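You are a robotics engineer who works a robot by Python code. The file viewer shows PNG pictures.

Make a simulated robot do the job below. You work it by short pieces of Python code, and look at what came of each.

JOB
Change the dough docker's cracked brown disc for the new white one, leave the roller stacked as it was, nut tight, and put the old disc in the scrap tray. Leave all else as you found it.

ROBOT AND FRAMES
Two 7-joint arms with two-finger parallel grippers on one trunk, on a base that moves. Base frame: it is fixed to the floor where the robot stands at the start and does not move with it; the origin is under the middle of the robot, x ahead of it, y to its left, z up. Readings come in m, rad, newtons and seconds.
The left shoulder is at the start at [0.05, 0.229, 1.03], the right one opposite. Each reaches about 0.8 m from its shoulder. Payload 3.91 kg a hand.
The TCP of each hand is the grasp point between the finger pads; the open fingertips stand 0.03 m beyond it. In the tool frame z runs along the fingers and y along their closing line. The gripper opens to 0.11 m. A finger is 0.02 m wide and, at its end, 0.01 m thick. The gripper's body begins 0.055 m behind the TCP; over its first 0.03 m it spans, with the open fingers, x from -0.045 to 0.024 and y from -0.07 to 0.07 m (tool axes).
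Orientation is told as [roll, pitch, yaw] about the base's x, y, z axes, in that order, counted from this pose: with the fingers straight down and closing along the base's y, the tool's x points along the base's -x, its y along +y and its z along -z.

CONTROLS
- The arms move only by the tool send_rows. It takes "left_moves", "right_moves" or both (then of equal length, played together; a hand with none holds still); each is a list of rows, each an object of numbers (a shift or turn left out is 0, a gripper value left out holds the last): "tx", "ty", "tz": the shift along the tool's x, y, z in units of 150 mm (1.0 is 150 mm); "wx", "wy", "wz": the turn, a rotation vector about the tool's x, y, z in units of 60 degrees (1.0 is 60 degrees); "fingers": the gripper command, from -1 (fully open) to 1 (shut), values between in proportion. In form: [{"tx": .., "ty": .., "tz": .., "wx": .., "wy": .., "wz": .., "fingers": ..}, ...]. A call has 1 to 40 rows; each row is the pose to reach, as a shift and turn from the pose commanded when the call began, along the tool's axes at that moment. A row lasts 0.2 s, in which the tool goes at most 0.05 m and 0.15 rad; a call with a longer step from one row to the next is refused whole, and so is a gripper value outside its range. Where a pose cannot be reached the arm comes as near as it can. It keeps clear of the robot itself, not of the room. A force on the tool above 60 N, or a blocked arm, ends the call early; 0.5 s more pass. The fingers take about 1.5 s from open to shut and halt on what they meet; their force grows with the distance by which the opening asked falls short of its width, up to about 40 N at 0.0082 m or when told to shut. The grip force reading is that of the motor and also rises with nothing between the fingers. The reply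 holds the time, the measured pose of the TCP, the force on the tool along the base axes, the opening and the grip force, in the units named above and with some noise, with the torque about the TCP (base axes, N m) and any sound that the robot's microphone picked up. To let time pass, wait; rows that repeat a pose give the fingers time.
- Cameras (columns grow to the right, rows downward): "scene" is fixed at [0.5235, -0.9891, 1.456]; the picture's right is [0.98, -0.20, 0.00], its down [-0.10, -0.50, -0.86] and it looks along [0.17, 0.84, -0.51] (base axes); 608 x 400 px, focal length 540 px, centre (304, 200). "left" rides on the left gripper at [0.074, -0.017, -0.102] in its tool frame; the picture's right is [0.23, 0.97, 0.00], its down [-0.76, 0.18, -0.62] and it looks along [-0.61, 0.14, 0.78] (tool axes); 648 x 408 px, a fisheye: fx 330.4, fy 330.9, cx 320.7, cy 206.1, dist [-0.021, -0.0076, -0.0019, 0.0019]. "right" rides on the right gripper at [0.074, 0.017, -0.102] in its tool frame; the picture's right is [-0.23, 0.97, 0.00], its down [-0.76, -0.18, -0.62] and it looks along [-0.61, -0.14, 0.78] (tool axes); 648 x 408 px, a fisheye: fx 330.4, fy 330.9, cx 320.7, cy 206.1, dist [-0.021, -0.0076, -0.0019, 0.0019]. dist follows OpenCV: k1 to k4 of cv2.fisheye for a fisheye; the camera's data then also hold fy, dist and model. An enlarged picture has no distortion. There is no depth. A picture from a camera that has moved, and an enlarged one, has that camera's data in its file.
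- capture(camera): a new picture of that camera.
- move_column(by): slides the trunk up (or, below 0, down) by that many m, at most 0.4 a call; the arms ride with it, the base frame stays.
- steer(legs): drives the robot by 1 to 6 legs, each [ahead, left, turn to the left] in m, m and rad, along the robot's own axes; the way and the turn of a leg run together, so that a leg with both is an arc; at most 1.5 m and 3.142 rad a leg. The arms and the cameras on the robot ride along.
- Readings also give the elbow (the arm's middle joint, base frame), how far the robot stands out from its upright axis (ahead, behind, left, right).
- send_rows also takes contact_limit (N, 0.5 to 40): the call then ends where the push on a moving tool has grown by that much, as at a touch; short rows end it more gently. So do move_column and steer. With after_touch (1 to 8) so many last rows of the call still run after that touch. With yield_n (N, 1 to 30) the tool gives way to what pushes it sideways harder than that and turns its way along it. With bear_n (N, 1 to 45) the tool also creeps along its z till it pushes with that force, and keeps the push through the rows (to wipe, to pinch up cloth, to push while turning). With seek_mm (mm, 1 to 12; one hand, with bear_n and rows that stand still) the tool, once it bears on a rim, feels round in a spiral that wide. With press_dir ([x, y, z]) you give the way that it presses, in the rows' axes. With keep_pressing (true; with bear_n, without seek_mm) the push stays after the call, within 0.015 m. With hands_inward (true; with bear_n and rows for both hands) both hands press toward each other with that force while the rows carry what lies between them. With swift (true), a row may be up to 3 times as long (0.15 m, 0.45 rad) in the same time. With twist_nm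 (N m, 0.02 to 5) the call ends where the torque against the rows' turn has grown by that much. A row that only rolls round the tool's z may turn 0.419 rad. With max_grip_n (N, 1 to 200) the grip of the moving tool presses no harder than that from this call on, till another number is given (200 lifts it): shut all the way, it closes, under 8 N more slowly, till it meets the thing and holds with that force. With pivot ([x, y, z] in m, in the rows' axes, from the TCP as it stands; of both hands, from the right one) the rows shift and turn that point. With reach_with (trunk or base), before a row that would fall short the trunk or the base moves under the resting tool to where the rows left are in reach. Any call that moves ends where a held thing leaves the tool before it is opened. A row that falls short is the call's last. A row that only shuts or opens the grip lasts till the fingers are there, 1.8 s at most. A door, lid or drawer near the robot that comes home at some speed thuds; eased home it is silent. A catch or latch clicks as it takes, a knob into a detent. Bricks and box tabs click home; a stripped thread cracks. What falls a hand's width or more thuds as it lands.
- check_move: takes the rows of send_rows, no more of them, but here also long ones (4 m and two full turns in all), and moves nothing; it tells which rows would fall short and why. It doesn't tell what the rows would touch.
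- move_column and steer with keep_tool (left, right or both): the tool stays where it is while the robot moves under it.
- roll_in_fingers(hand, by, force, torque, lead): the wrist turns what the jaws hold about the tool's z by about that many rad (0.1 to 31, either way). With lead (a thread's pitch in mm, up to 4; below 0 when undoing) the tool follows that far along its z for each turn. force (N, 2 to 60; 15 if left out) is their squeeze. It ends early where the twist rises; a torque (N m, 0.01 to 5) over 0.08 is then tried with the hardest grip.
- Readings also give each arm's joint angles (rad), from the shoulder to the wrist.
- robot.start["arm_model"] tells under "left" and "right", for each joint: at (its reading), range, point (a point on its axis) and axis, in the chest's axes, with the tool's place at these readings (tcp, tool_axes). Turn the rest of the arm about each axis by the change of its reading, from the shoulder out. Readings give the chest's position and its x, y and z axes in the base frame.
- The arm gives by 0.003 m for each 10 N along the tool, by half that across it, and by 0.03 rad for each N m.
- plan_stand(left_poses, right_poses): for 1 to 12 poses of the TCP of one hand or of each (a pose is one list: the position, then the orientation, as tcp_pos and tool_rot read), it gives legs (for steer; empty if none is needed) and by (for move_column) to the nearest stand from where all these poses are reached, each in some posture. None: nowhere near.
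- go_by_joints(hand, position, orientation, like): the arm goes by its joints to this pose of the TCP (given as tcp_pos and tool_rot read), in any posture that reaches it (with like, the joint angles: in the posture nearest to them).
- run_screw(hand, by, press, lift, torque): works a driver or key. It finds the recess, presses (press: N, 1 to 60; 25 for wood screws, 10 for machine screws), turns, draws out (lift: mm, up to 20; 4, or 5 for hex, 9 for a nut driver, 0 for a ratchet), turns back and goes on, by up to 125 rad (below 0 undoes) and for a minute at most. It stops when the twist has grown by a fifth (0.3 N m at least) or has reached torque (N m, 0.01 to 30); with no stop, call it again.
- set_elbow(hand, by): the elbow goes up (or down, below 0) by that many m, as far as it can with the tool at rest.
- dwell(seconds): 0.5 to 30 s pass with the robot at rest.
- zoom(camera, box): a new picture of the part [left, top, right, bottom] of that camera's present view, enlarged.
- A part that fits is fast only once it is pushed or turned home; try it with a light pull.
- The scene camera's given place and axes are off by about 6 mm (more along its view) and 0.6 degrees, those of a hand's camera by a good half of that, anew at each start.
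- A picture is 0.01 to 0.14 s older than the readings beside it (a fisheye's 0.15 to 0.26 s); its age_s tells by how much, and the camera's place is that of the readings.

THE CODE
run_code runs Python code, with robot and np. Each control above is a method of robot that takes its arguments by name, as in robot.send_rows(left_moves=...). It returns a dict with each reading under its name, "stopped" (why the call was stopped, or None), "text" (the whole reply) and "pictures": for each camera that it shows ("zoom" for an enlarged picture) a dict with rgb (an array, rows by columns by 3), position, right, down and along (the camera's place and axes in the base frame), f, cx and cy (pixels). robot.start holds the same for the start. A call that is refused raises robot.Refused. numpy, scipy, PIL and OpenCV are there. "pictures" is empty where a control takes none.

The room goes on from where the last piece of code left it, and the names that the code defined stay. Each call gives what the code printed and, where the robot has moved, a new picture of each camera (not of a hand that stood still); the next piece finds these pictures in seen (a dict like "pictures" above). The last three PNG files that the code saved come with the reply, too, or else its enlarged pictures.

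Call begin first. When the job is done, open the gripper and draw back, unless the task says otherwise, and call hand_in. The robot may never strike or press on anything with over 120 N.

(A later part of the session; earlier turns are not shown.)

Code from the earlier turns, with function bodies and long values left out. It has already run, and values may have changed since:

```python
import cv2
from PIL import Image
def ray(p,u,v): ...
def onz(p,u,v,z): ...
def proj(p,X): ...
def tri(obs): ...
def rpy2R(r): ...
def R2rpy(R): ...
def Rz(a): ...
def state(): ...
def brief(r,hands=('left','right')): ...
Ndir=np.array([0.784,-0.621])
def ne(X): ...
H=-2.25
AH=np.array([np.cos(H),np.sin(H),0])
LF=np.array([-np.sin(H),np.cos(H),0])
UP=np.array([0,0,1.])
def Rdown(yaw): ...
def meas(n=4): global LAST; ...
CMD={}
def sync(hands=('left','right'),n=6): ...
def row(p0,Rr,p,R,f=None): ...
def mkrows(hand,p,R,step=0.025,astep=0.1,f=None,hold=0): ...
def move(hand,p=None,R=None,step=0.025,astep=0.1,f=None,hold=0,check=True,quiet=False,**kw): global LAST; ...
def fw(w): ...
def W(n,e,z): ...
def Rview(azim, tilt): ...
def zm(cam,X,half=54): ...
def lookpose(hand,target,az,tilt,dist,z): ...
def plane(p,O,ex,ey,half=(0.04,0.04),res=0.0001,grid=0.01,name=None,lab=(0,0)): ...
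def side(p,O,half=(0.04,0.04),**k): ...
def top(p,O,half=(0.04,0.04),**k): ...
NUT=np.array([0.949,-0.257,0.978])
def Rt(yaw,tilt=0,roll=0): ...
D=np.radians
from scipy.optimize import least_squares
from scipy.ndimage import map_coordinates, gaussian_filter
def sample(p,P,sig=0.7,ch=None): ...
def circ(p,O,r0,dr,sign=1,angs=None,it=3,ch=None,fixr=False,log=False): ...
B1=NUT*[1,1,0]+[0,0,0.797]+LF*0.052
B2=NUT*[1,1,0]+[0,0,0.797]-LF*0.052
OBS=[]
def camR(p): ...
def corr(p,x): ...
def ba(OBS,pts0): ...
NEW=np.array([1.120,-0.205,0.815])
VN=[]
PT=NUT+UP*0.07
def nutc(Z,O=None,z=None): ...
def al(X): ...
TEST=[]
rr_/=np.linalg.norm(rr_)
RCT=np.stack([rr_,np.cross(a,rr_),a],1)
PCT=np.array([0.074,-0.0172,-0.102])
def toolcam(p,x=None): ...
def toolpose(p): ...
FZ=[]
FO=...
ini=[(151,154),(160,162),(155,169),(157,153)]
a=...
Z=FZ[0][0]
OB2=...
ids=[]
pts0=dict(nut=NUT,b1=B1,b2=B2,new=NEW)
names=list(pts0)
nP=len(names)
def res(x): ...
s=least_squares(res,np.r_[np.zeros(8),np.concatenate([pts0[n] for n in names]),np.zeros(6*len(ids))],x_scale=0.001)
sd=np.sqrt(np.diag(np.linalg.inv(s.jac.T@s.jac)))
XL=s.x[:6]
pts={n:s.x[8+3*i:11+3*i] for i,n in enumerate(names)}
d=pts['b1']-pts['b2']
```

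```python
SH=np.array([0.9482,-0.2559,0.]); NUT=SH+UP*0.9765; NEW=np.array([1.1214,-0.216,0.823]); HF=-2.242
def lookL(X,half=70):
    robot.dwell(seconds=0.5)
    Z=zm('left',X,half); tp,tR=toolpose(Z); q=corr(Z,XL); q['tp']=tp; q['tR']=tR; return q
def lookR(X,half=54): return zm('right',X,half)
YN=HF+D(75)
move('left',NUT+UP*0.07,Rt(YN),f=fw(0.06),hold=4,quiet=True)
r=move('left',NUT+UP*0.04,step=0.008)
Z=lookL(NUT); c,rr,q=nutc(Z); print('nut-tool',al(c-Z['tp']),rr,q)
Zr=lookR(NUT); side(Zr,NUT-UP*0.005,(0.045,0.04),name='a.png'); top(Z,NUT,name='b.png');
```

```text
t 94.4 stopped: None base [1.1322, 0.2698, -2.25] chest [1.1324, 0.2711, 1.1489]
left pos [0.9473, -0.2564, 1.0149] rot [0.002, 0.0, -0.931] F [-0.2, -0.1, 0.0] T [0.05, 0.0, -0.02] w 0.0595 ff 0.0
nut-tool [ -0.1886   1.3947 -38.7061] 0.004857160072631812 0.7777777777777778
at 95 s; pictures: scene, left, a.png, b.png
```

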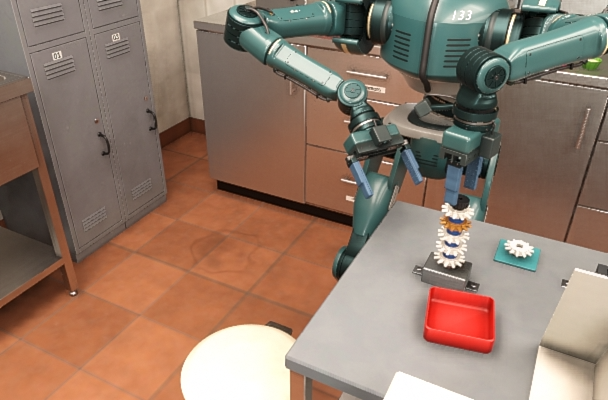

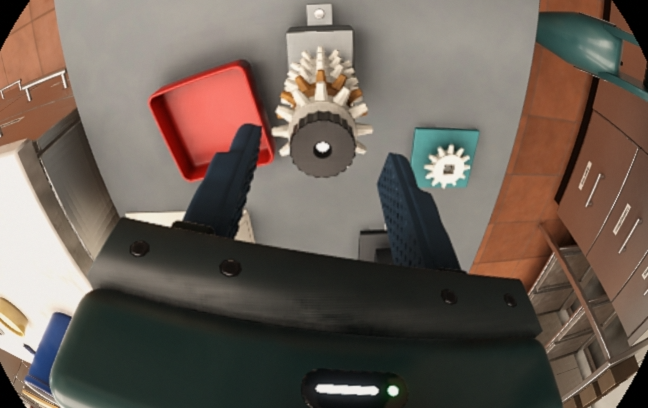

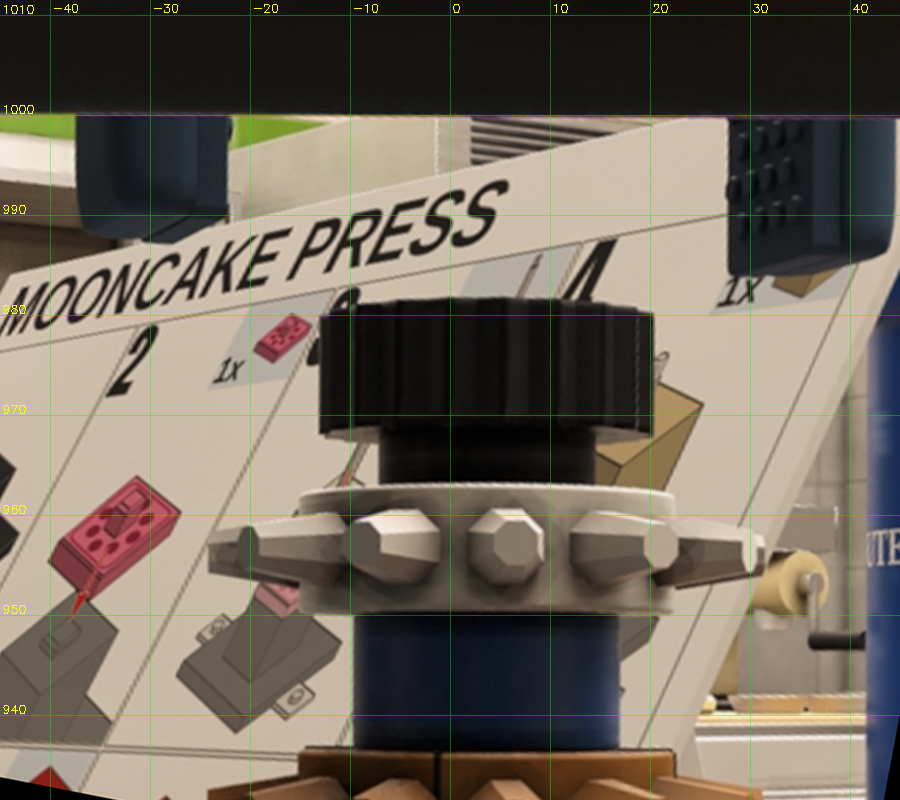

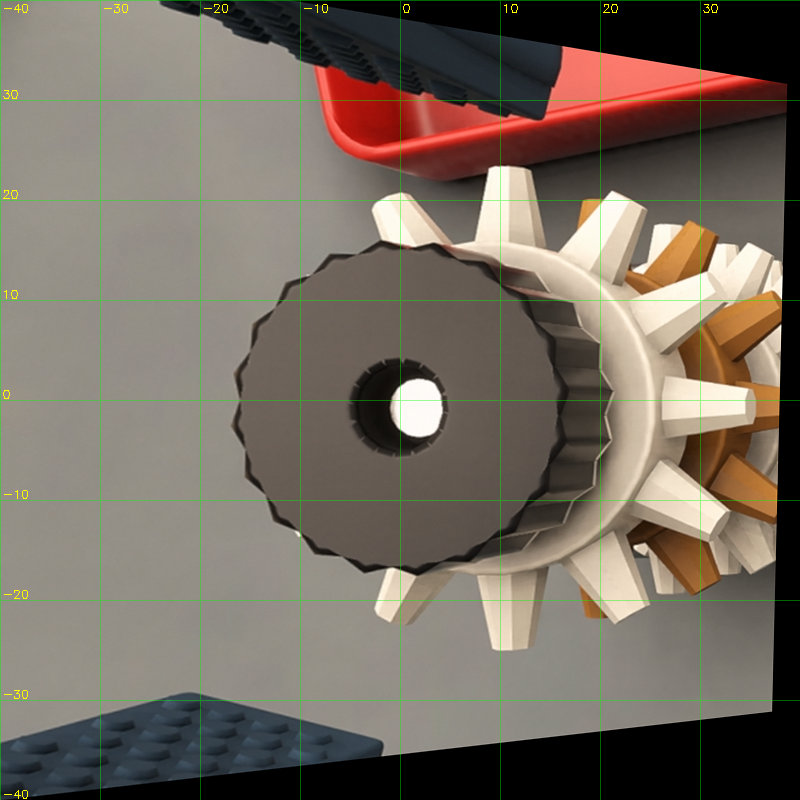

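```python
r=move('left',CMD['left'][0]+LF*0.0007-UP*0.021,step=0.005,contact_limit=8)
Z=lookL(NUT); c,rr,q=nutc(Z,NUT+UP*0.0007); print('nut-tool',al(c-Z['tp']),rr,q)
r=move('left',f=1,hold=6,max_grip_n=25)
r=robot.dwell(seconds=1); brief(r)
Z=lookL(NUT); c,rr,q=nutc(Z,NUT+UP*0.0007); print('nut-tool',al(c-Z['tp']),rr,q)
Zr=lookR(NUT); side(Zr,NUT-UP*0.005,(0.045,0.04),name='a.png'); top(Z,NUT,name='b.png');
```

```text
t 96.4 stopped: None base [1.1322, 0.2697, -2.25] chest [1.1325, 0.2712, 1.1489]
left pos [0.9477, -0.2563, 0.9944] rot [0.005, 0.001, -0.93] F [0.6, 0.3, 0.1] T [0.02, -0.02, -0.02] w 0.0595 ff 0.1
nut-tool [ -0.2334  -1.1952 -15.5141] 0.004806868422561694 0.8555555555555555
t 99.5 stopped: None base [1.1322, 0.2697, -2.25] chest [1.1324, 0.2711, 1.1489]
left pos [0.9473, -0.2563, 0.9942] rot [0.002, 0.001, -0.932] F [0.0, -0.1, 0.1] T [0.01, -0.03, -0.02] w 0.033 ff 23.4
t 100.5 stopped: None base [1.1322, 0.2697, -2.25] chest [1.1324, 0.2711, 1.1489]
left pos [0.9473, -0.2563, 0.9942] rot [0.002, 0.001, -0.932] F [0.5, 0.0, -0.4] T [0.01, 0.02, -0.02] w 0.033 ff 22.8
right pos [0.88, -0.0883, 0.9401] rot [0.007, -0.908, -1.292] F [0.2, -0.2, -0.4] T [0.02, 0.01, -0.01] w 0.1101 ff 0.1
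nut-tool [ -0.1292  -1.047  -15.6261] 0.00479900711127536 0.8444444444444444
at 101 s; pictures: scene, left, a.png, b.png
```

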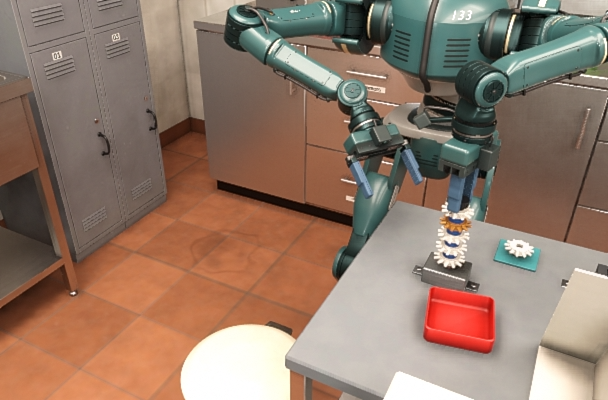

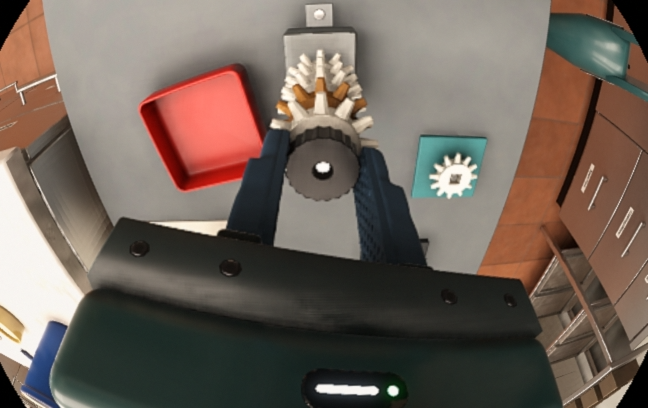

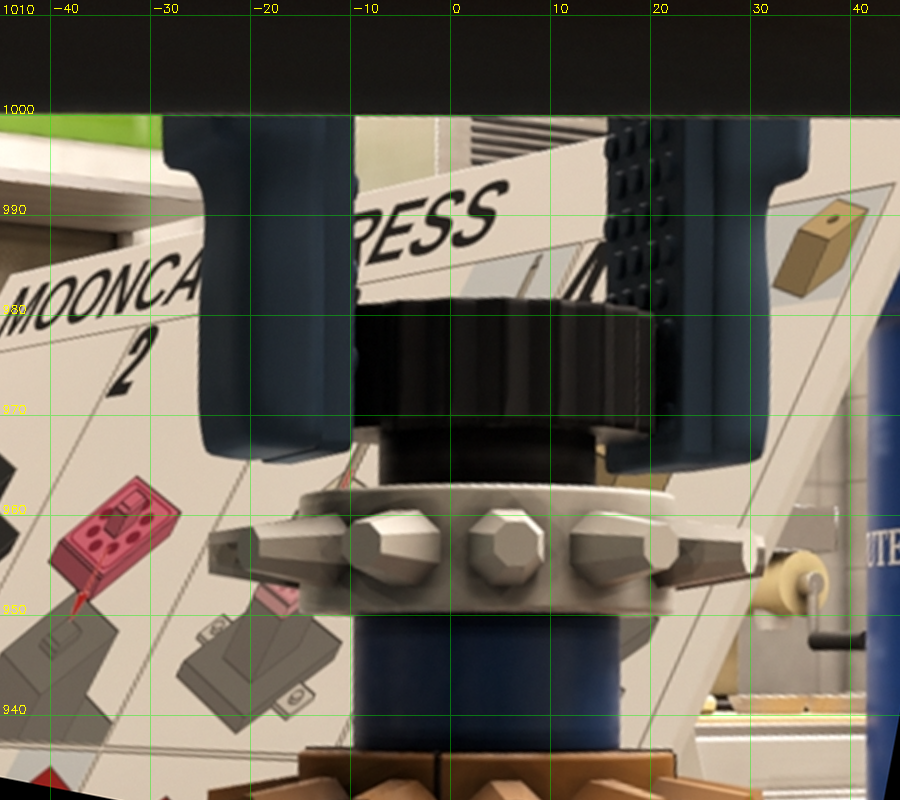

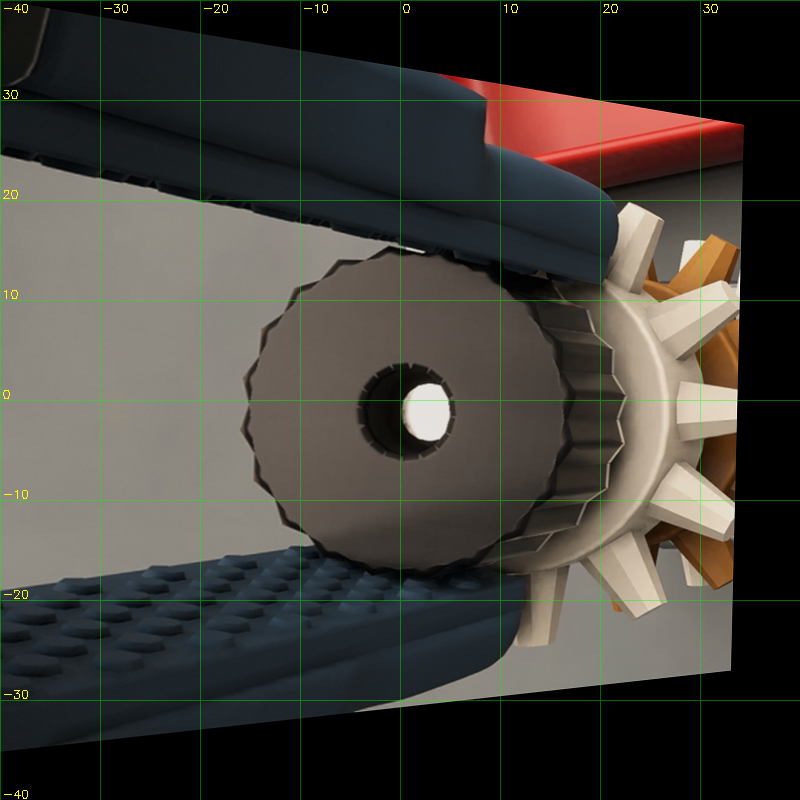

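```python
ZR_REF=Zr; ZL_REF=Z
r=move('left',f=1,hold=3,max_grip_n=200,quiet=True)
yaw=YN
for k in range(8):
    yaw+=D(3 if k<5 else 10)
    r=move('left',R=Rt(yaw),astep=0.03,hold=3,quiet=True,twist_nm=1.2)
    print(round(np.degrees(yaw-YN)),round(np.degrees(r['left_tool_rot'][2]-YN),1),r['left_contact_force'],r['left_ft_torque'],r['left_gripper_width'],r['left_finger_force'],r['stopped'])
    if r['stopped']: break
Z=lookL(NUT)
Zr=lookR(NUT); side(Zr,NUT-UP*0.005,(0.045,0.04),name='a.png'); top(Z,NUT,name='b.png');
```

```text
3 3.0 [0.0, -1.2, -0.2] [0.01, 0.0, 0.0] 0.0324 38.9 None
6 5.7 [0.3, 1.2, -0.2] [-0.02, 0.03, -0.03] 0.0324 38.9 None
9 8.9 [0.0, -0.1, -1.8] [-0.09, 0.07, -0.03] 0.0324 38.8 None
12 11.8 [0.2, 0.9, -0.3] [-0.01, 0.03, -0.07] 0.0324 39.1 None
15 14.8 [0.4, 1.3, -3.0] [0.0, 0.04, -0.09] 0.0324 38.9 None
25 24.7 [0.5, 0.5, 0.0] [0.0, -0.02, -0.14] 0.0324 39.6 None
35 34.7 [1.2, 1.4, 0.3] [-0.02, -0.02, -0.07] 0.0324 39.1 None
45 44.9 [1.4, 2.4, -0.5] [-0.04, 0.04, -0.09] 0.0324 39.2 None
at 114 s; pictures: scene, left, a.png, b.png
```

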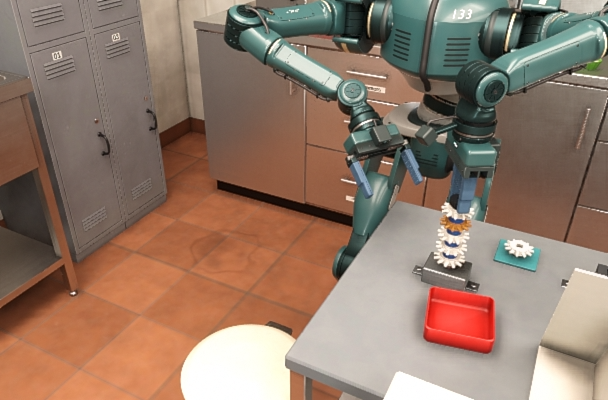

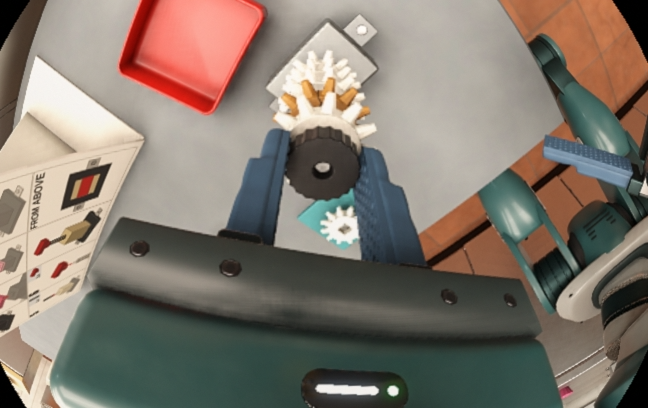

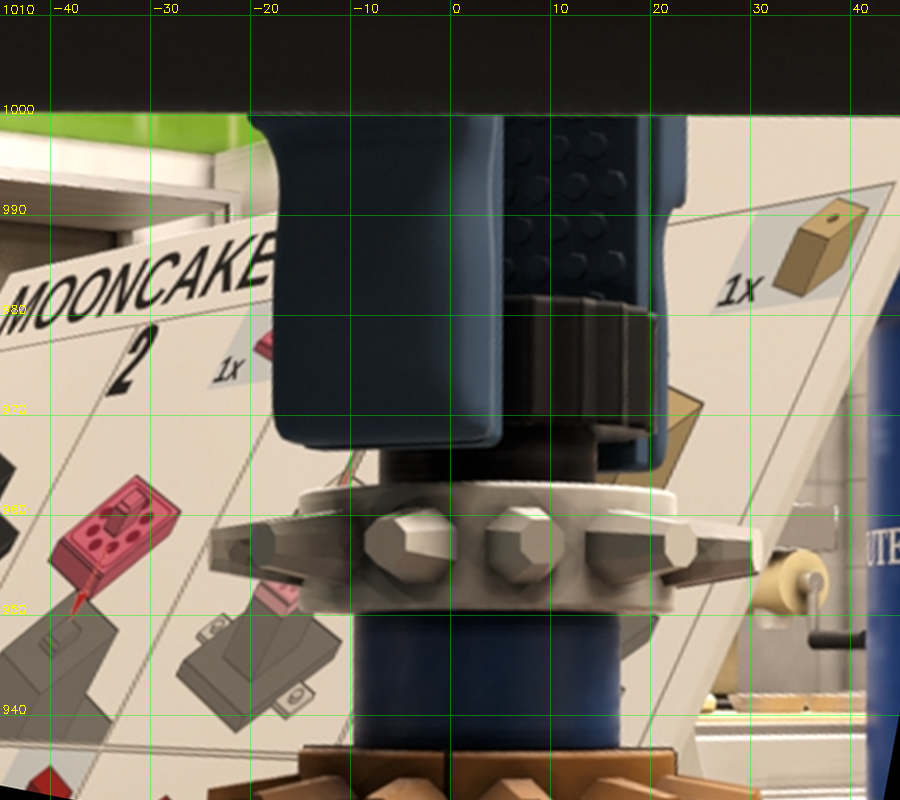

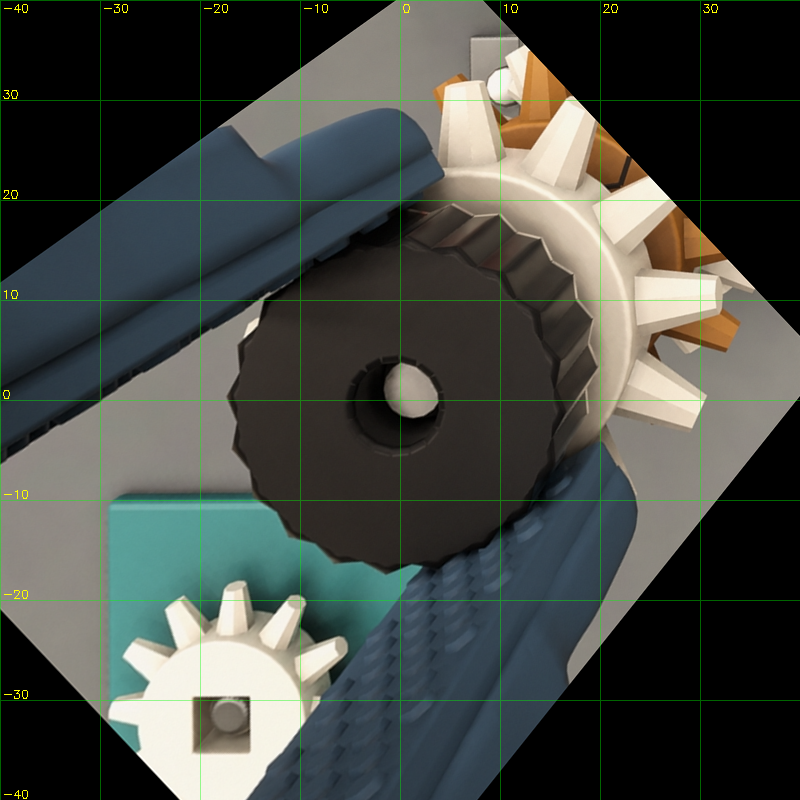

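```python
for k in range(3):
    yaw+=D(45)
    r=move('left',CMD['left'][0]+UP*0.0002,R=Rt(yaw),astep=0.1,hold=3,quiet=True,twist_nm=1.2)
    print(round(np.degrees(yaw-YN)),r['left_tcp_pos'],r['left_contact_force'],r['left_ft_torque'],r['left_gripper_width'],r['left_joint angles'][6],r['stopped'])
    if r['stopped']: break
Zr=lookR(NUT); 
a=side(ZR_REF,NUT-UP*0.015,(0.035,0.03),grid=0.005); b=side(Zr,NUT-UP*0.015,(0.035,0.03),grid=0.005); Image.fromarray(np.hstack([a,b])).save('a.png')
```

```text
90 [0.9474, -0.2565, 0.9954] [-1.2, 4.6, -0.6] [-0.06, -0.03, -0.08] 0.0324 0.492 None
135 [0.947, -0.2562, 0.9956] [-2.0, 1.5, 0.3] [-0.04, -0.03, -0.06] 0.0324 1.276 None
180 [0.9473, -0.2553, 0.9944] [-2.2, 1.9, -3.8] [-0.04, -0.01, -0.01] 0.0324 2.065 None
at 121 s; pictures: scene, left, a.png
```

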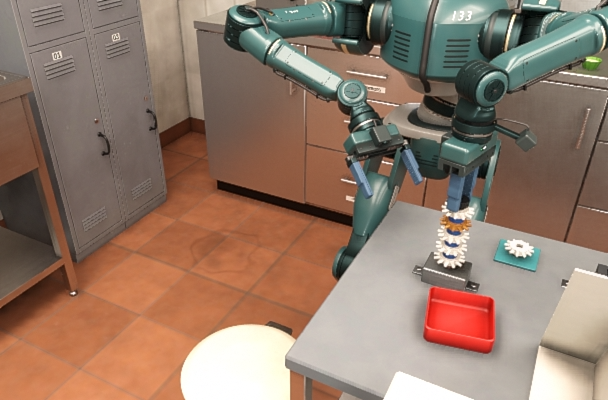

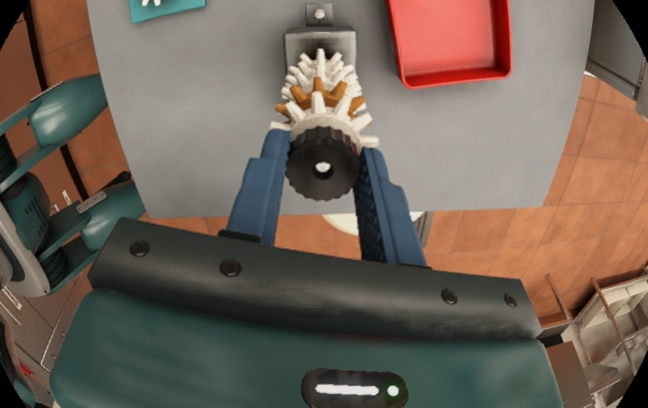

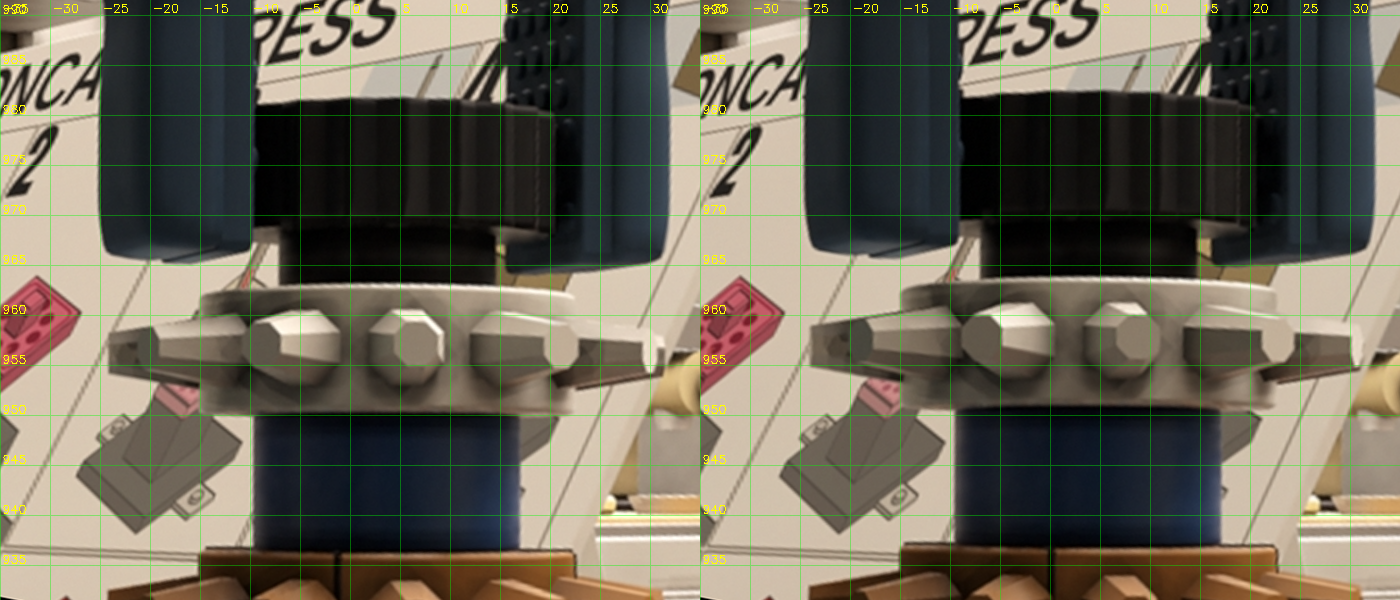

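```python
r=robot.roll_in_fingers(hand='left',by=-12.57,lead=-1.4,force=20)
print(r['text'])
Zr=lookR(NUT); 
a=side(ZR_REF,NUT-UP*0.01,(0.035,0.03),grid=0.005); b=side(Zr,NUT-UP*0.01,(0.035,0.03),grid=0.005); Image.fromarray(np.hstack([a,b])).save('a.png')
```

```text
time: 178.9
left_tcp_pos: [0.9486, -0.256, 0.9978]
left_tool_rot: [0.008, 0.0, 2.21]
left_contact_force: [0.1, 0.2, 0.3]
left_mean force: [0.05, 0.03, -0.06]
left_ft_torque: [-0.03, 0.01, 0.0]
left_gripper_width: 0.0512
left_finger_force: 0.0
left_joint angles: [1.656, 0.641, -1.576, 1.482, -1.511, 1.616, 2.162]
left_elbow: [1.2479, -0.2215, 1.1712]
right_tcp_pos: [0.88, -0.0883, 0.9401]
right_tool_rot: [0.007, -0.908, -1.292]
right_contact_force: [-0.2, 0.2, 0.0]
right_mean force: [-0.15, 0.01, 0.07]
right_ft_torque: [0.06, 0.01, 0.0]
right_gripper_width: 0.1101
right_finger_force: 0.0
right_joint angles: [1.646, 0.543, -1.974, 2.079, -2.581, 0.592, -1.958]
right_elbow: [0.6368, 0.2523, 1.1616]
trunk travel left (down, up): [-0.368, 0.135]
robot x, y, heading: [1.1322, 0.2697, -2.25]
stands out: [0.585, 0.295, 0.461, 0.44]
chest position: [1.1312, 0.271, 1.1488]
chest axes: [[-0.628, -0.7782, 0.0], [0.7782, -0.628, 0.0], [0.0, 0.0, 1.0]]
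fingers rolled: -12.566
strokes: 5
at 179 s; pictures: scene, left, a.png
```

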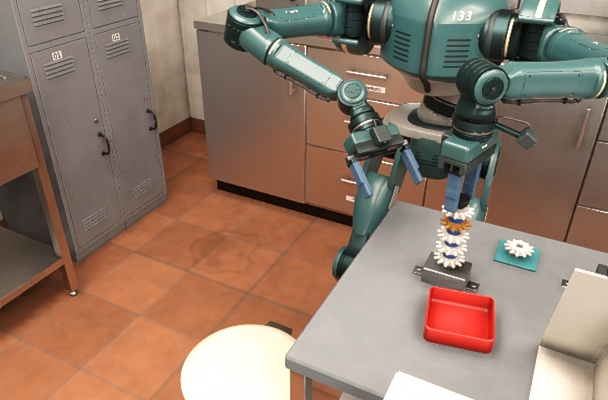

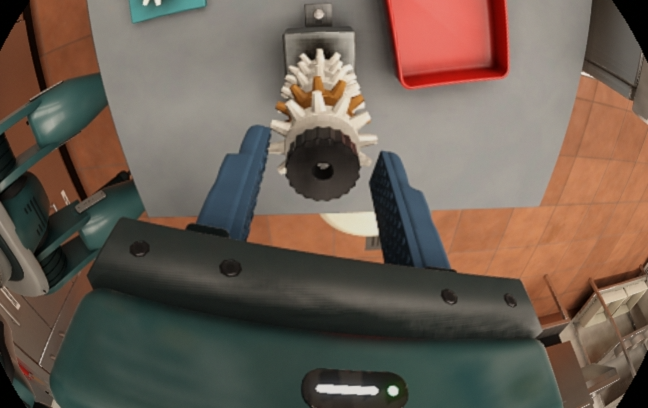

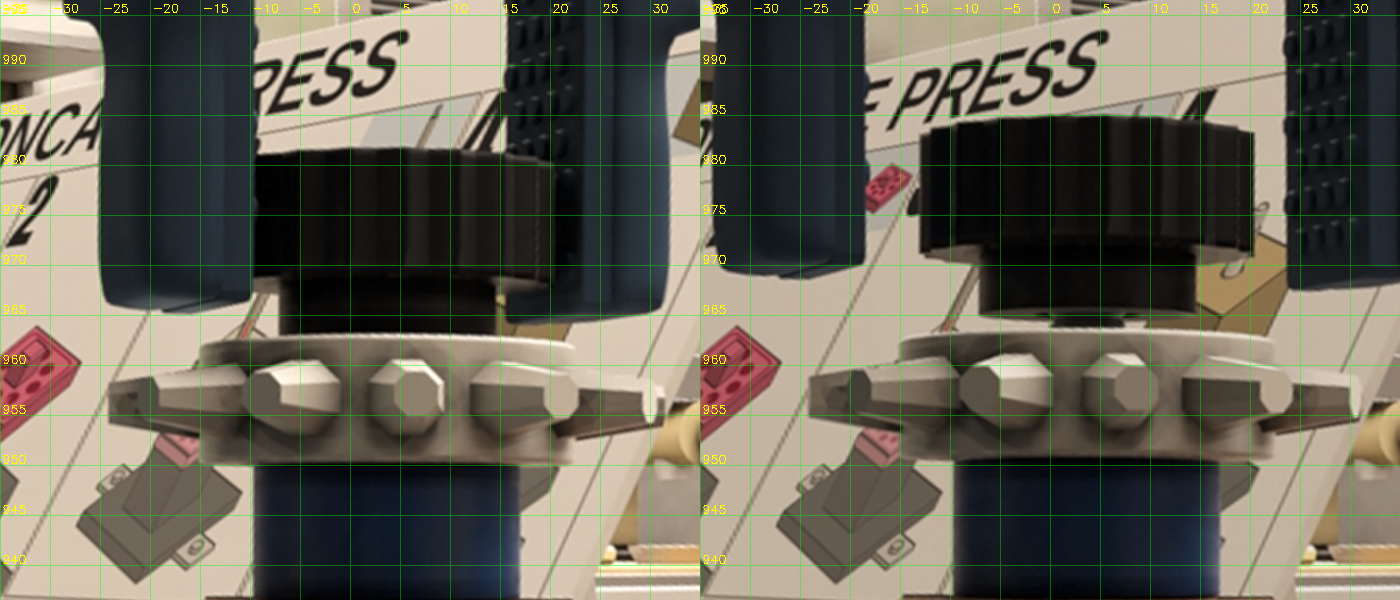

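```python
r=robot.roll_in_fingers(hand='left',by=-18.85,lead=-1.25,force=20)
brief(r,['left']); print(r['text'].split('chest axes')[1]); print(r['left_joint angles'],r['left_elbow'])
Zr=lookR(NUT); 
a=side(ZR_REF,NUT-UP*0.005,(0.035,0.03),grid=0.005); b=side(Zr,NUT-UP*0.005,(0.035,0.03),grid=0.005); Image.fromarray(np.hstack([a,b])).save('a.png')
```

```text
t 221.8 stopped: it has come off its thread and is still held base [1.1322, 0.2697, -2.25] chest [1.1312, 0.271, 1.1488]
left pos [0.948, -0.2557, 1.0036] rot [0.01, 0.005, 2.732] F [0.0, 0.2, 0.3] T [0.02, -0.03, -0.01] w 0.0331 ff 17.1
: [[-0.628, -0.7782, 0.0], [0.7782, -0.628, 0.0], [0.0, 0.0, 1.0]]
fingers rolled: -9.948
strokes: 4
stopped: it has come off its thread and is still held
[1.496, 0.616, -1.311, 1.477, -1.665, 1.782, 2.683] [1.2395, -0.2209, 1.1367]
at 222 s; pictures: scene, left, a.png
```

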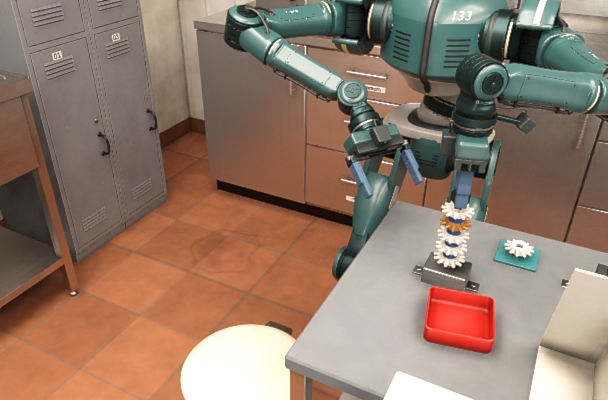

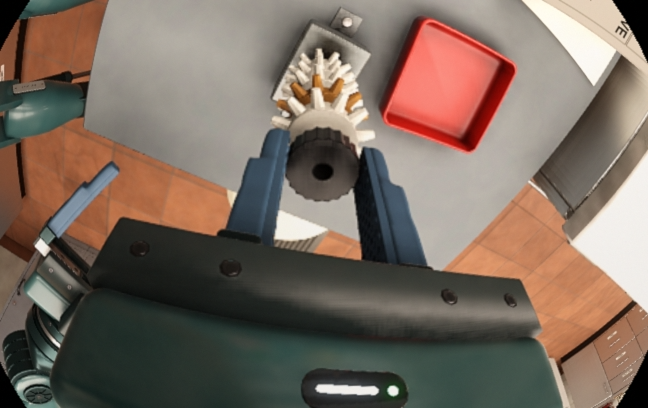

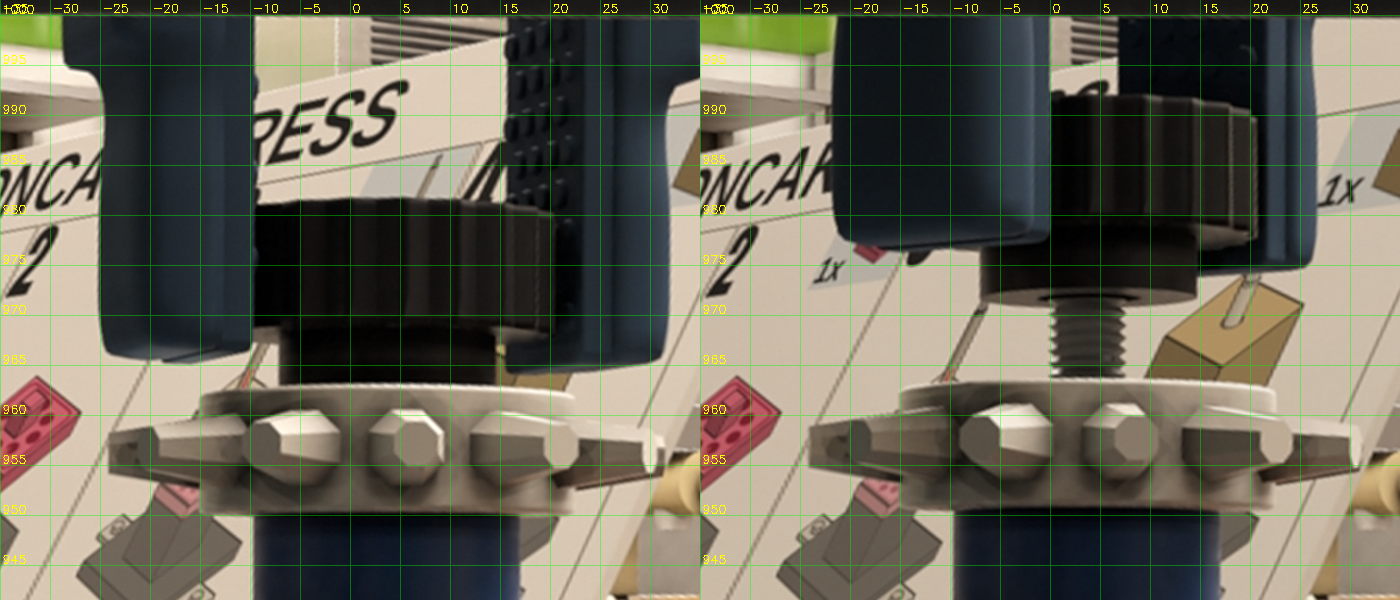

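```python
def resync(hand='left'):
    q=robot.dwell(seconds=0.5); CMD[hand]=(np.array(q[hand+'_tcp_pos']),rpy2R(q[hand+'_tool_rot'])); return q
resync()
r=move('left',CMD['left'][0]+UP*0.015,step=0.003,contact_limit=6)
r=move('left',CMD['left'][0]+UP*0.03,step=0.01)
y0=R2rpy(CMD['left'][1])[2]; print(np.degrees(y0-H))
p=CMD['left'][0].copy()
r=move('left',p,Rt(H+D(150)),quiet=True)
r=move('left',p,Rt(H+D(15)))
print(r['left_joint angles'],r['left_elbow'])
Zr=lookR(NUT); side(Zr,NUT-UP*0.01,(0.035,0.03),grid=0.005,name='a.png');
Z=lookL(NUT,60)
```

```text
t 223.8 stopped: None base [1.1322, 0.2697, -2.25] chest [1.1312, 0.271, 1.1488]
left pos [0.9481, -0.2549, 1.0194] rot [0.01, 0.005, 2.731] F [0.4, 0.6, -0.5] T [0.01, -0.02, 0.02] w 0.0329 ff 38.7
t 225.2 stopped: None base [1.1322, 0.2698, -2.25] chest [1.1318, 0.2714, 1.1485]
left pos [0.9479, -0.2564, 1.0497] rot [0.01, 0.005, 2.731] F [-0.7, 0.3, -0.4] T [0.02, 0.05, 0.02] w 0.0329 ff 38.7
285.4475735341762
t 235.7 stopped: None base [1.1322, 0.2697, -2.25] chest [1.1318, 0.2714, 1.1485]
left pos [0.9483, -0.2548, 1.0502] rot [0.001, 0.004, -1.984] F [-0.4, -0.6, -0.2] T [-0.02, -0.02, 0.03] w 0.0329 ff 38.5
[1.609, 0.6, -1.335, 1.429, -1.571, 1.834, -2.044] [1.2376, -0.219, 1.1631]
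at 236 s; pictures: scene, left, a.png
```

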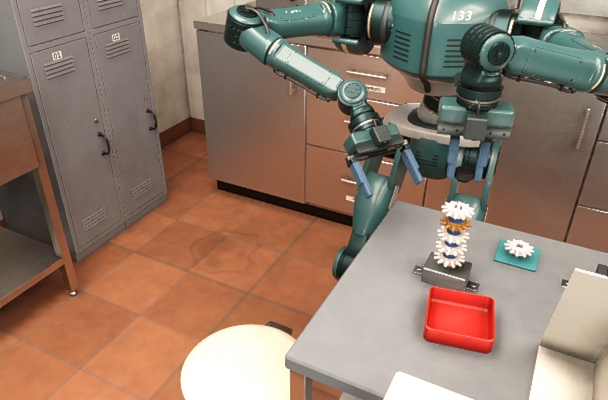

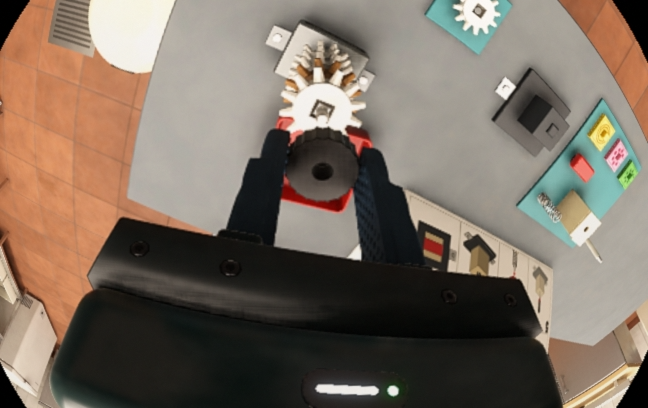

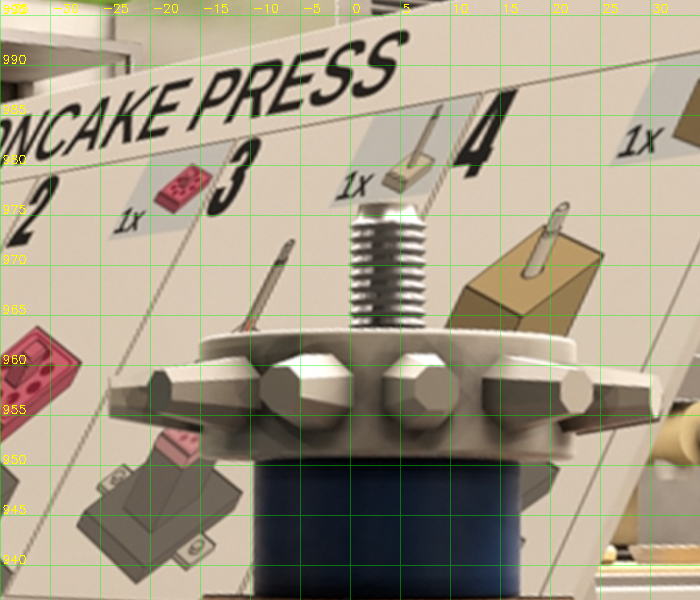

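```python
PR_VIEW=(CMD['right'][0].copy(),CMD['right'][1].copy())
PR_BACK=PR_VIEW[0]-np.array([*Ndir,0])*0.11+UP*0.0
r=move('right',PR_BACK)
PK_NUT=W(0.20,0.485,0)
r=move('left',PK_NUT+UP*1.03,Rt(HF),quiet=True)
r=move('left',PK_NUT+UP*0.85,step=0.015); print(r['left_joint angles'],r['left_elbow'])
r=move('left',PK_NUT+UP*0.822,step=0.0015,contact_limit=3)
r=robot.dwell(seconds=0.7); brief(r,['left'])
Zr=lookR(PK_NUT+UP*0.81); side(Zr,PK_NUT+UP*0.81,(0.04,0.03),grid=0.005,name='a.png');
```

```text
t 237.6 stopped: None base [1.1323, 0.2698, -2.25] chest [1.1321, 0.2694, 1.1521]
right pos [0.7947, -0.0207, 0.9376] rot [0.006, -0.91, -1.294] F [-0.1, 1.0, 0.4] T [0.03, -0.03, -0.01] w 0.1101 ff 0.1
t 242.8 stopped: None base [1.1322, 0.2697, -2.25] chest [1.132, 0.2701, 1.1477]
left pos [1.0778, -0.1147, 0.8513] rot [-0.002, 0.0, -2.237] F [0.0, 1.3, -0.7] T [-0.02, -0.01, -0.02] w 0.0329 ff 39.0
[1.237, 0.993, -1.599, 2.231, -1.904, 1.442, -1.868] [1.362, -0.2062, 1.0885]
!! resynced stopped in row 14 (left hand): the force on the tool changed by as much as was asked; the commanded pose now lies on the row's line, as far along as the tool got
t 246.0 stopped: stopped in row 14 (left hand): the force on the tool changed by as much as was asked; the commanded pose now lies on the row's line, as far along as the tool got base [1.1322, 0.2697, -2.25] chest [1.132, 0.2701, 1.1476]
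left pos [1.0765, -0.1124, 0.8343] rot [-0.002, 0.002, -2.237] F [0.2, 0.0, 0.3] T [-0.02, -0.02, 0.04] w 0.0329 ff 38.3
t 246.7 stopped: None base [1.1322, 0.2697, -2.25] chest [1.132, 0.2701, 1.1476]
left pos [1.0765, -0.1124, 0.8343] rot [-0.002, 0.002, -2.237] F [-0.7, 0.7, -0.9] T [0.01, 0.01, -0.02] w 0.0329 ff 38.9
at 247 s; pictures: scene, right, left, a.png
```

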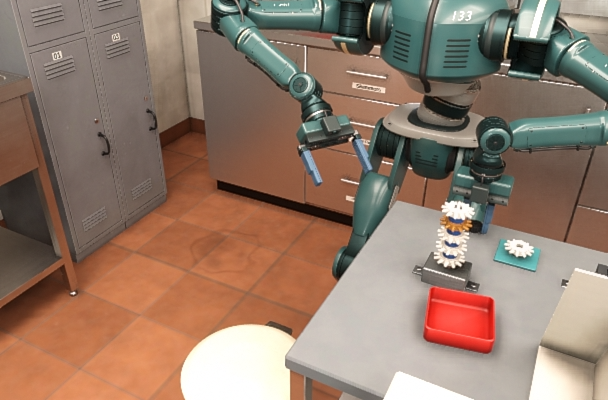

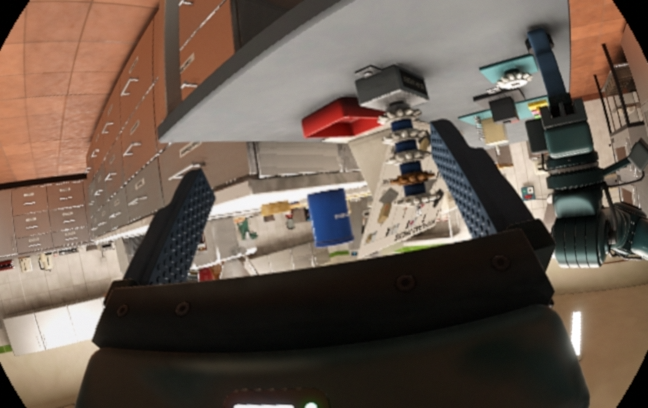

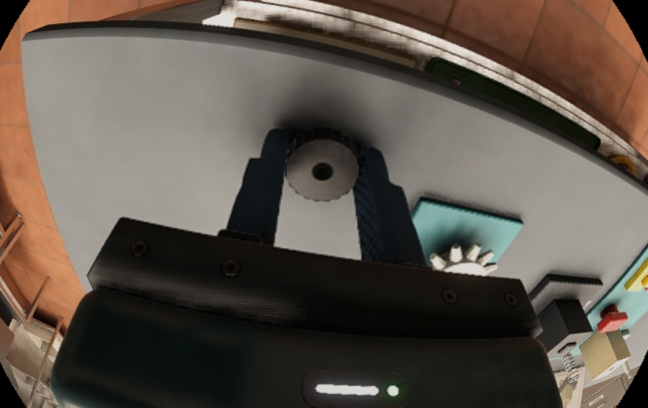

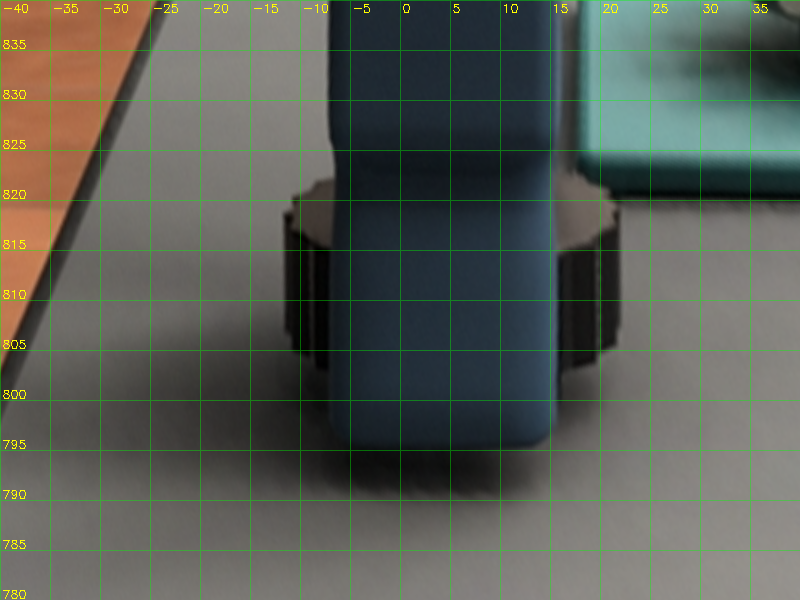

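```python
r=move('left',CMD['left'][0]-UP*0.0008,hold=3)
NUT_PUT=np.array(r['left_tcp_pos'])
r=move('left',f=fw(0.055),hold=5)
r=move('left',CMD['left'][0]+UP*0.05,step=0.008)
Z=lookL(PK_NUT+UP*0.818); c,rr,q=nutc(Z,PK_NUT+UP*0.818); print(c,rr,q); NUT_PK=c
r=move('left',PK_NUT+UP*1.04,quiet=True)
r=move('right',PR_VIEW[0],quiet=True)
YD=HF+D(75)
r=move('left',SH+UP*1.04,Rt(YD),f=fw(0.08),quiet=True)
r=move('left',SH+UP*1.015,step=0.008)
ZD=0.960
Z=lookL(SH+UP*ZD); top(Z,SH+UP*ZD,name='a.png',grid=0.005);
```

```text
t 247.6 stopped: None base [1.1322, 0.2697, -2.25] chest [1.1321, 0.2702, 1.1477]
left pos [1.0765, -0.1124, 0.8343] rot [-0.002, 0.002, -2.237] F [0.5, -0.2, 2.7] T [0.01, -0.01, -0.04] w 0.0329 ff 39.0
t 249.4 stopped: None base [1.1322, 0.2697, -2.25] chest [1.132, 0.27, 1.1476]
left pos [1.0778, -0.1124, 0.8336] rot [-0.002, 0.002, -2.237] F [-0.7, -0.7, 0.6] T [-0.05, 0.03, 0.0] w 0.0546 ff 0.0
t 251.2 stopped: None base [1.1322, 0.2697, -2.25] chest [1.132, 0.2701, 1.1476]
left pos [1.0769, -0.1134, 0.8821] rot [-0.002, 0.0, -2.237] F [1.2, 0.1, -0.2] T [0.01, 0.02, 0.01] w 0.0546 ff 0.0
[ 1.0779 -0.1122  0.818 ] 0.004679453381720551 0.6555555555555556
t 259.3 stopped: None base [1.1322, 0.2697, -2.25] chest [1.1319, 0.2705, 1.14]
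left pos [0.9494, -0.2564, 1.0146] rot [0.004, -0.001, -0.937] F [-0.6, 0.1, 0.1] T [-0.05, -0.01, 0.03] w 0.0795 ff 0.0
at 260 s; pictures: scene, right, left, a.png
```

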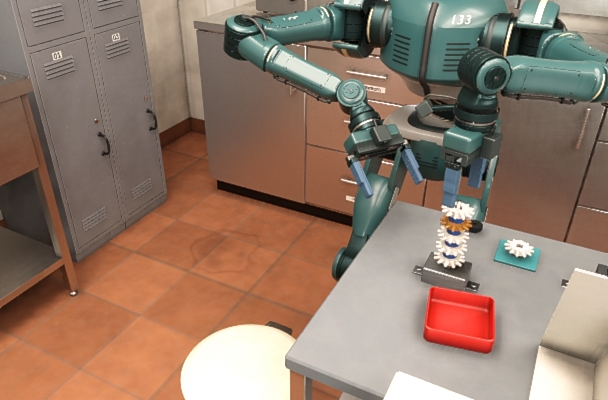

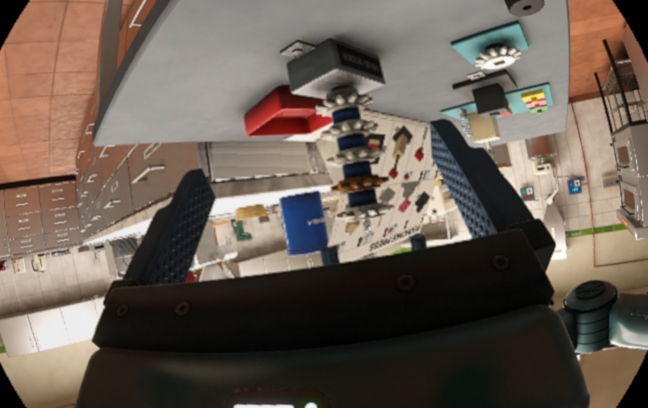

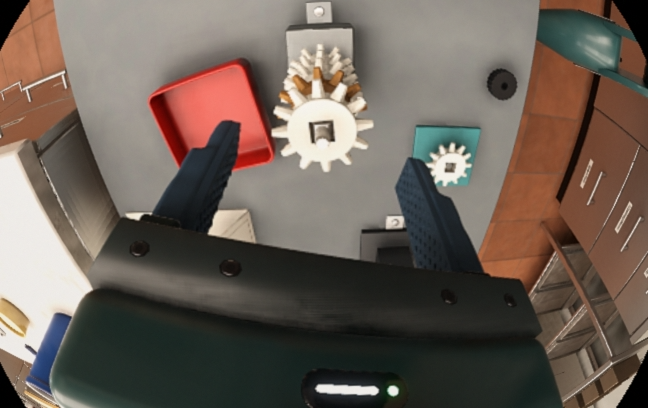

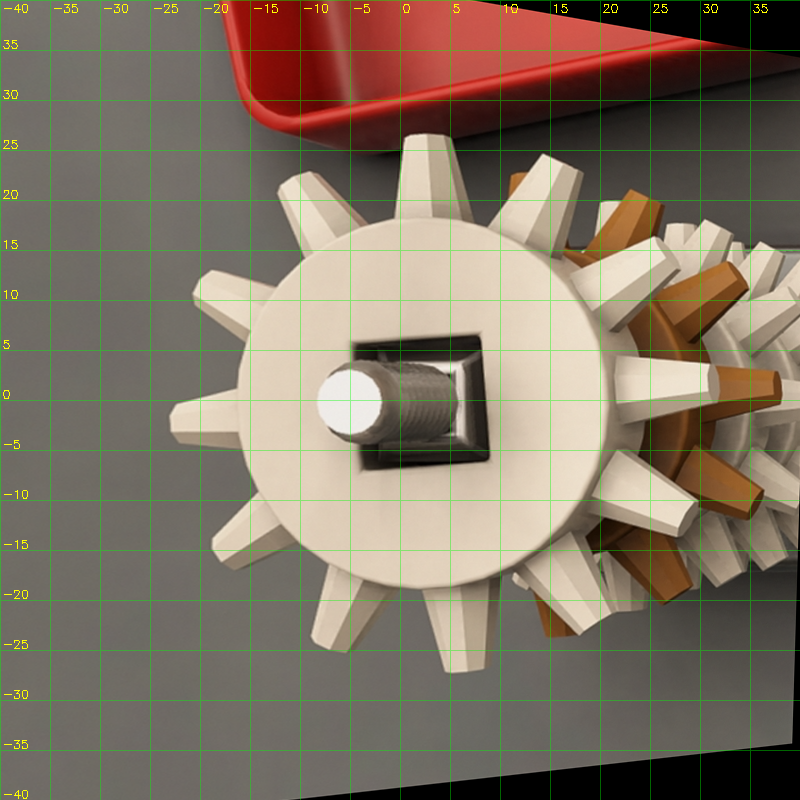

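```python
def findhub(p,O,R=0.0187,search=0.008):
    # coarse: dark square hole / hub edge by radial gradient voting
    res=0.0002; hw=R+search+0.003
    im=gaussian_filter(top(p,O,half=(hw,hw),res=res,grid=0).astype(float).mean(2),1)
    gy,gx=np.gradient(im); g=np.minimum(np.hypot(gx,gy),6); th=np.arctan2(gy,gx)
    n=int(R/res)+3; yy,xx=np.mgrid[-n:n+1,-n:n+1]; ring=np.exp(-(np.hypot(xx,yy)-R/res)**2/3); ph=np.arctan2(yy,xx)
    f=lambda a,b: cv2.matchTemplate(a.astype(np.float32),b.astype(np.float32),cv2.TM_CCORR)
    c=f(g*np.cos(2*th),ring*np.cos(2*ph))+f(g*np.sin(2*th),ring*np.sin(2*ph))
    b,a=np.unravel_index(c.argmax(),c.shape)
    return np.array(O)+((a+n)*res-hw)*(-LF)+(hw-(b+n)*res)*AH
def sqfit(p,O,a0=0.,s0=0.0065,sign=1,dr=0.0012):
    # fit square (edges darker inside); angle relative to H
    x=np.array([0,0,a0,s0]); O=np.array(O,float)
    for it in range(3):
        E=[]
        for k in range(4):
            an=H+x[2]+k*np.pi/2; nv=np.array([np.cos(an),np.sin(an),0]); tv=np.array([-nv[1],nv[0],0])
            ts=np.linspace(-0.8,0.8,17)*x[3]; rs=np.arange(x[3]-dr,x[3]+dr,0.00003)
            P=O+np.array([x[0],x[1],0])+ts[:,None,None]*tv+rs[None,:,None]*nv
            G=np.gradient(sample(p,P),axis=1)*sign
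            for j in range(len(ts)): E.append((k,P[j,G[j].argmax()]-O))
        def rs_(y): return [ (P[0]-y[0])*np.cos(H+y[2]+k*np.pi/2)+(P[1]-y[1])*np.sin(H+y[2]+k*np.pi/2)-y[3] for k,P in E]
        s=least_squares(rs_,x,loss='cauchy',f_scale=0.0001,x_scale=[.001,.001,.1,.001]); x=s.x; dr=max(dr*0.6,0.0005)
    return O+[x[0],x[1],0],H+x[2],2*x[3],float(np.mean(np.abs(s.fun)<0.00015))
def discfit(p,O,a0=0.):
    c=findhub(p,O); c,R,q=circ(p,c,0.0187,0.0008,sign=0)
    c2,a,s,q2=sqfit(p,c,a0)
    print('hub-tool',al(c-p['tp']).round(2),'R',round(R*1000,2),round(q,2),'| sq-tool',al(c2-p['tp']).round(2),'ang-HF',round(np.degrees(a-HF),1),'side',round(s*1000,2),round(q2,2))
    return c,a,R,c2
c,a,R,c2=discfit(Z,SH+UP*0.9605,D(4))
print(al(c-SH),al(Z['tp']-SH),al(CMD['left'][0]-SH))
```

```text
hub-tool [  0.08  -1.62 -53.62] R 18.48 0.97 | sq-tool [  0.09  -1.56 -53.62] ang-HF 3.9 side 12.81 0.85
[ -0.2343  -2.4288 960.5   ] [  -0.3181   -0.805  1014.1186] [   0.    0. 1015.]
at 260 s; pictures: none, as the robot has not moved
```

```python
r=move('left',CMD['left'][0]+(c-Z['tp'])*[1,1,0]-UP*0.0355,Rt(a+D(75)),step=0.004,contact_limit=6)
Z=lookL(SH+UP*0.9605,75); c,a,R,c2=discfit(Z,SH+UP*0.9605,D(4)); print(al(c-SH), np.degrees(R2rpy(Z['tR'])[2]-a))
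Zr=lookR(SH+UP*0.955); side(Zr,SH+UP*0.955,(0.05,0.03),grid=0.005,name='a.png'); top(Z,SH+UP*0.9545,(0.045,0.045),name='b.png',grid=0.005);
```

```text
t 262.0 stopped: None base [1.1322, 0.2697, -2.25] chest [1.1319, 0.2705, 1.14]
left pos [0.9471, -0.2557, 0.9787] rot [0.005, -0.002, -0.867] F [-0.4, 0.2, 0.5] T [-0.02, 0.02, -0.02] w 0.0795 ff 0.0
hub-tool [  0.31  -0.95 -17.56] R 18.32 0.92 | sq-tool [  0.29  -0.86 -17.56] ang-HF 3.9 side 12.72 0.84
[ -0.97    -2.5535 960.5   ] 75.1354701319185
at 263 s; pictures: scene, left, a.png, b.png
```

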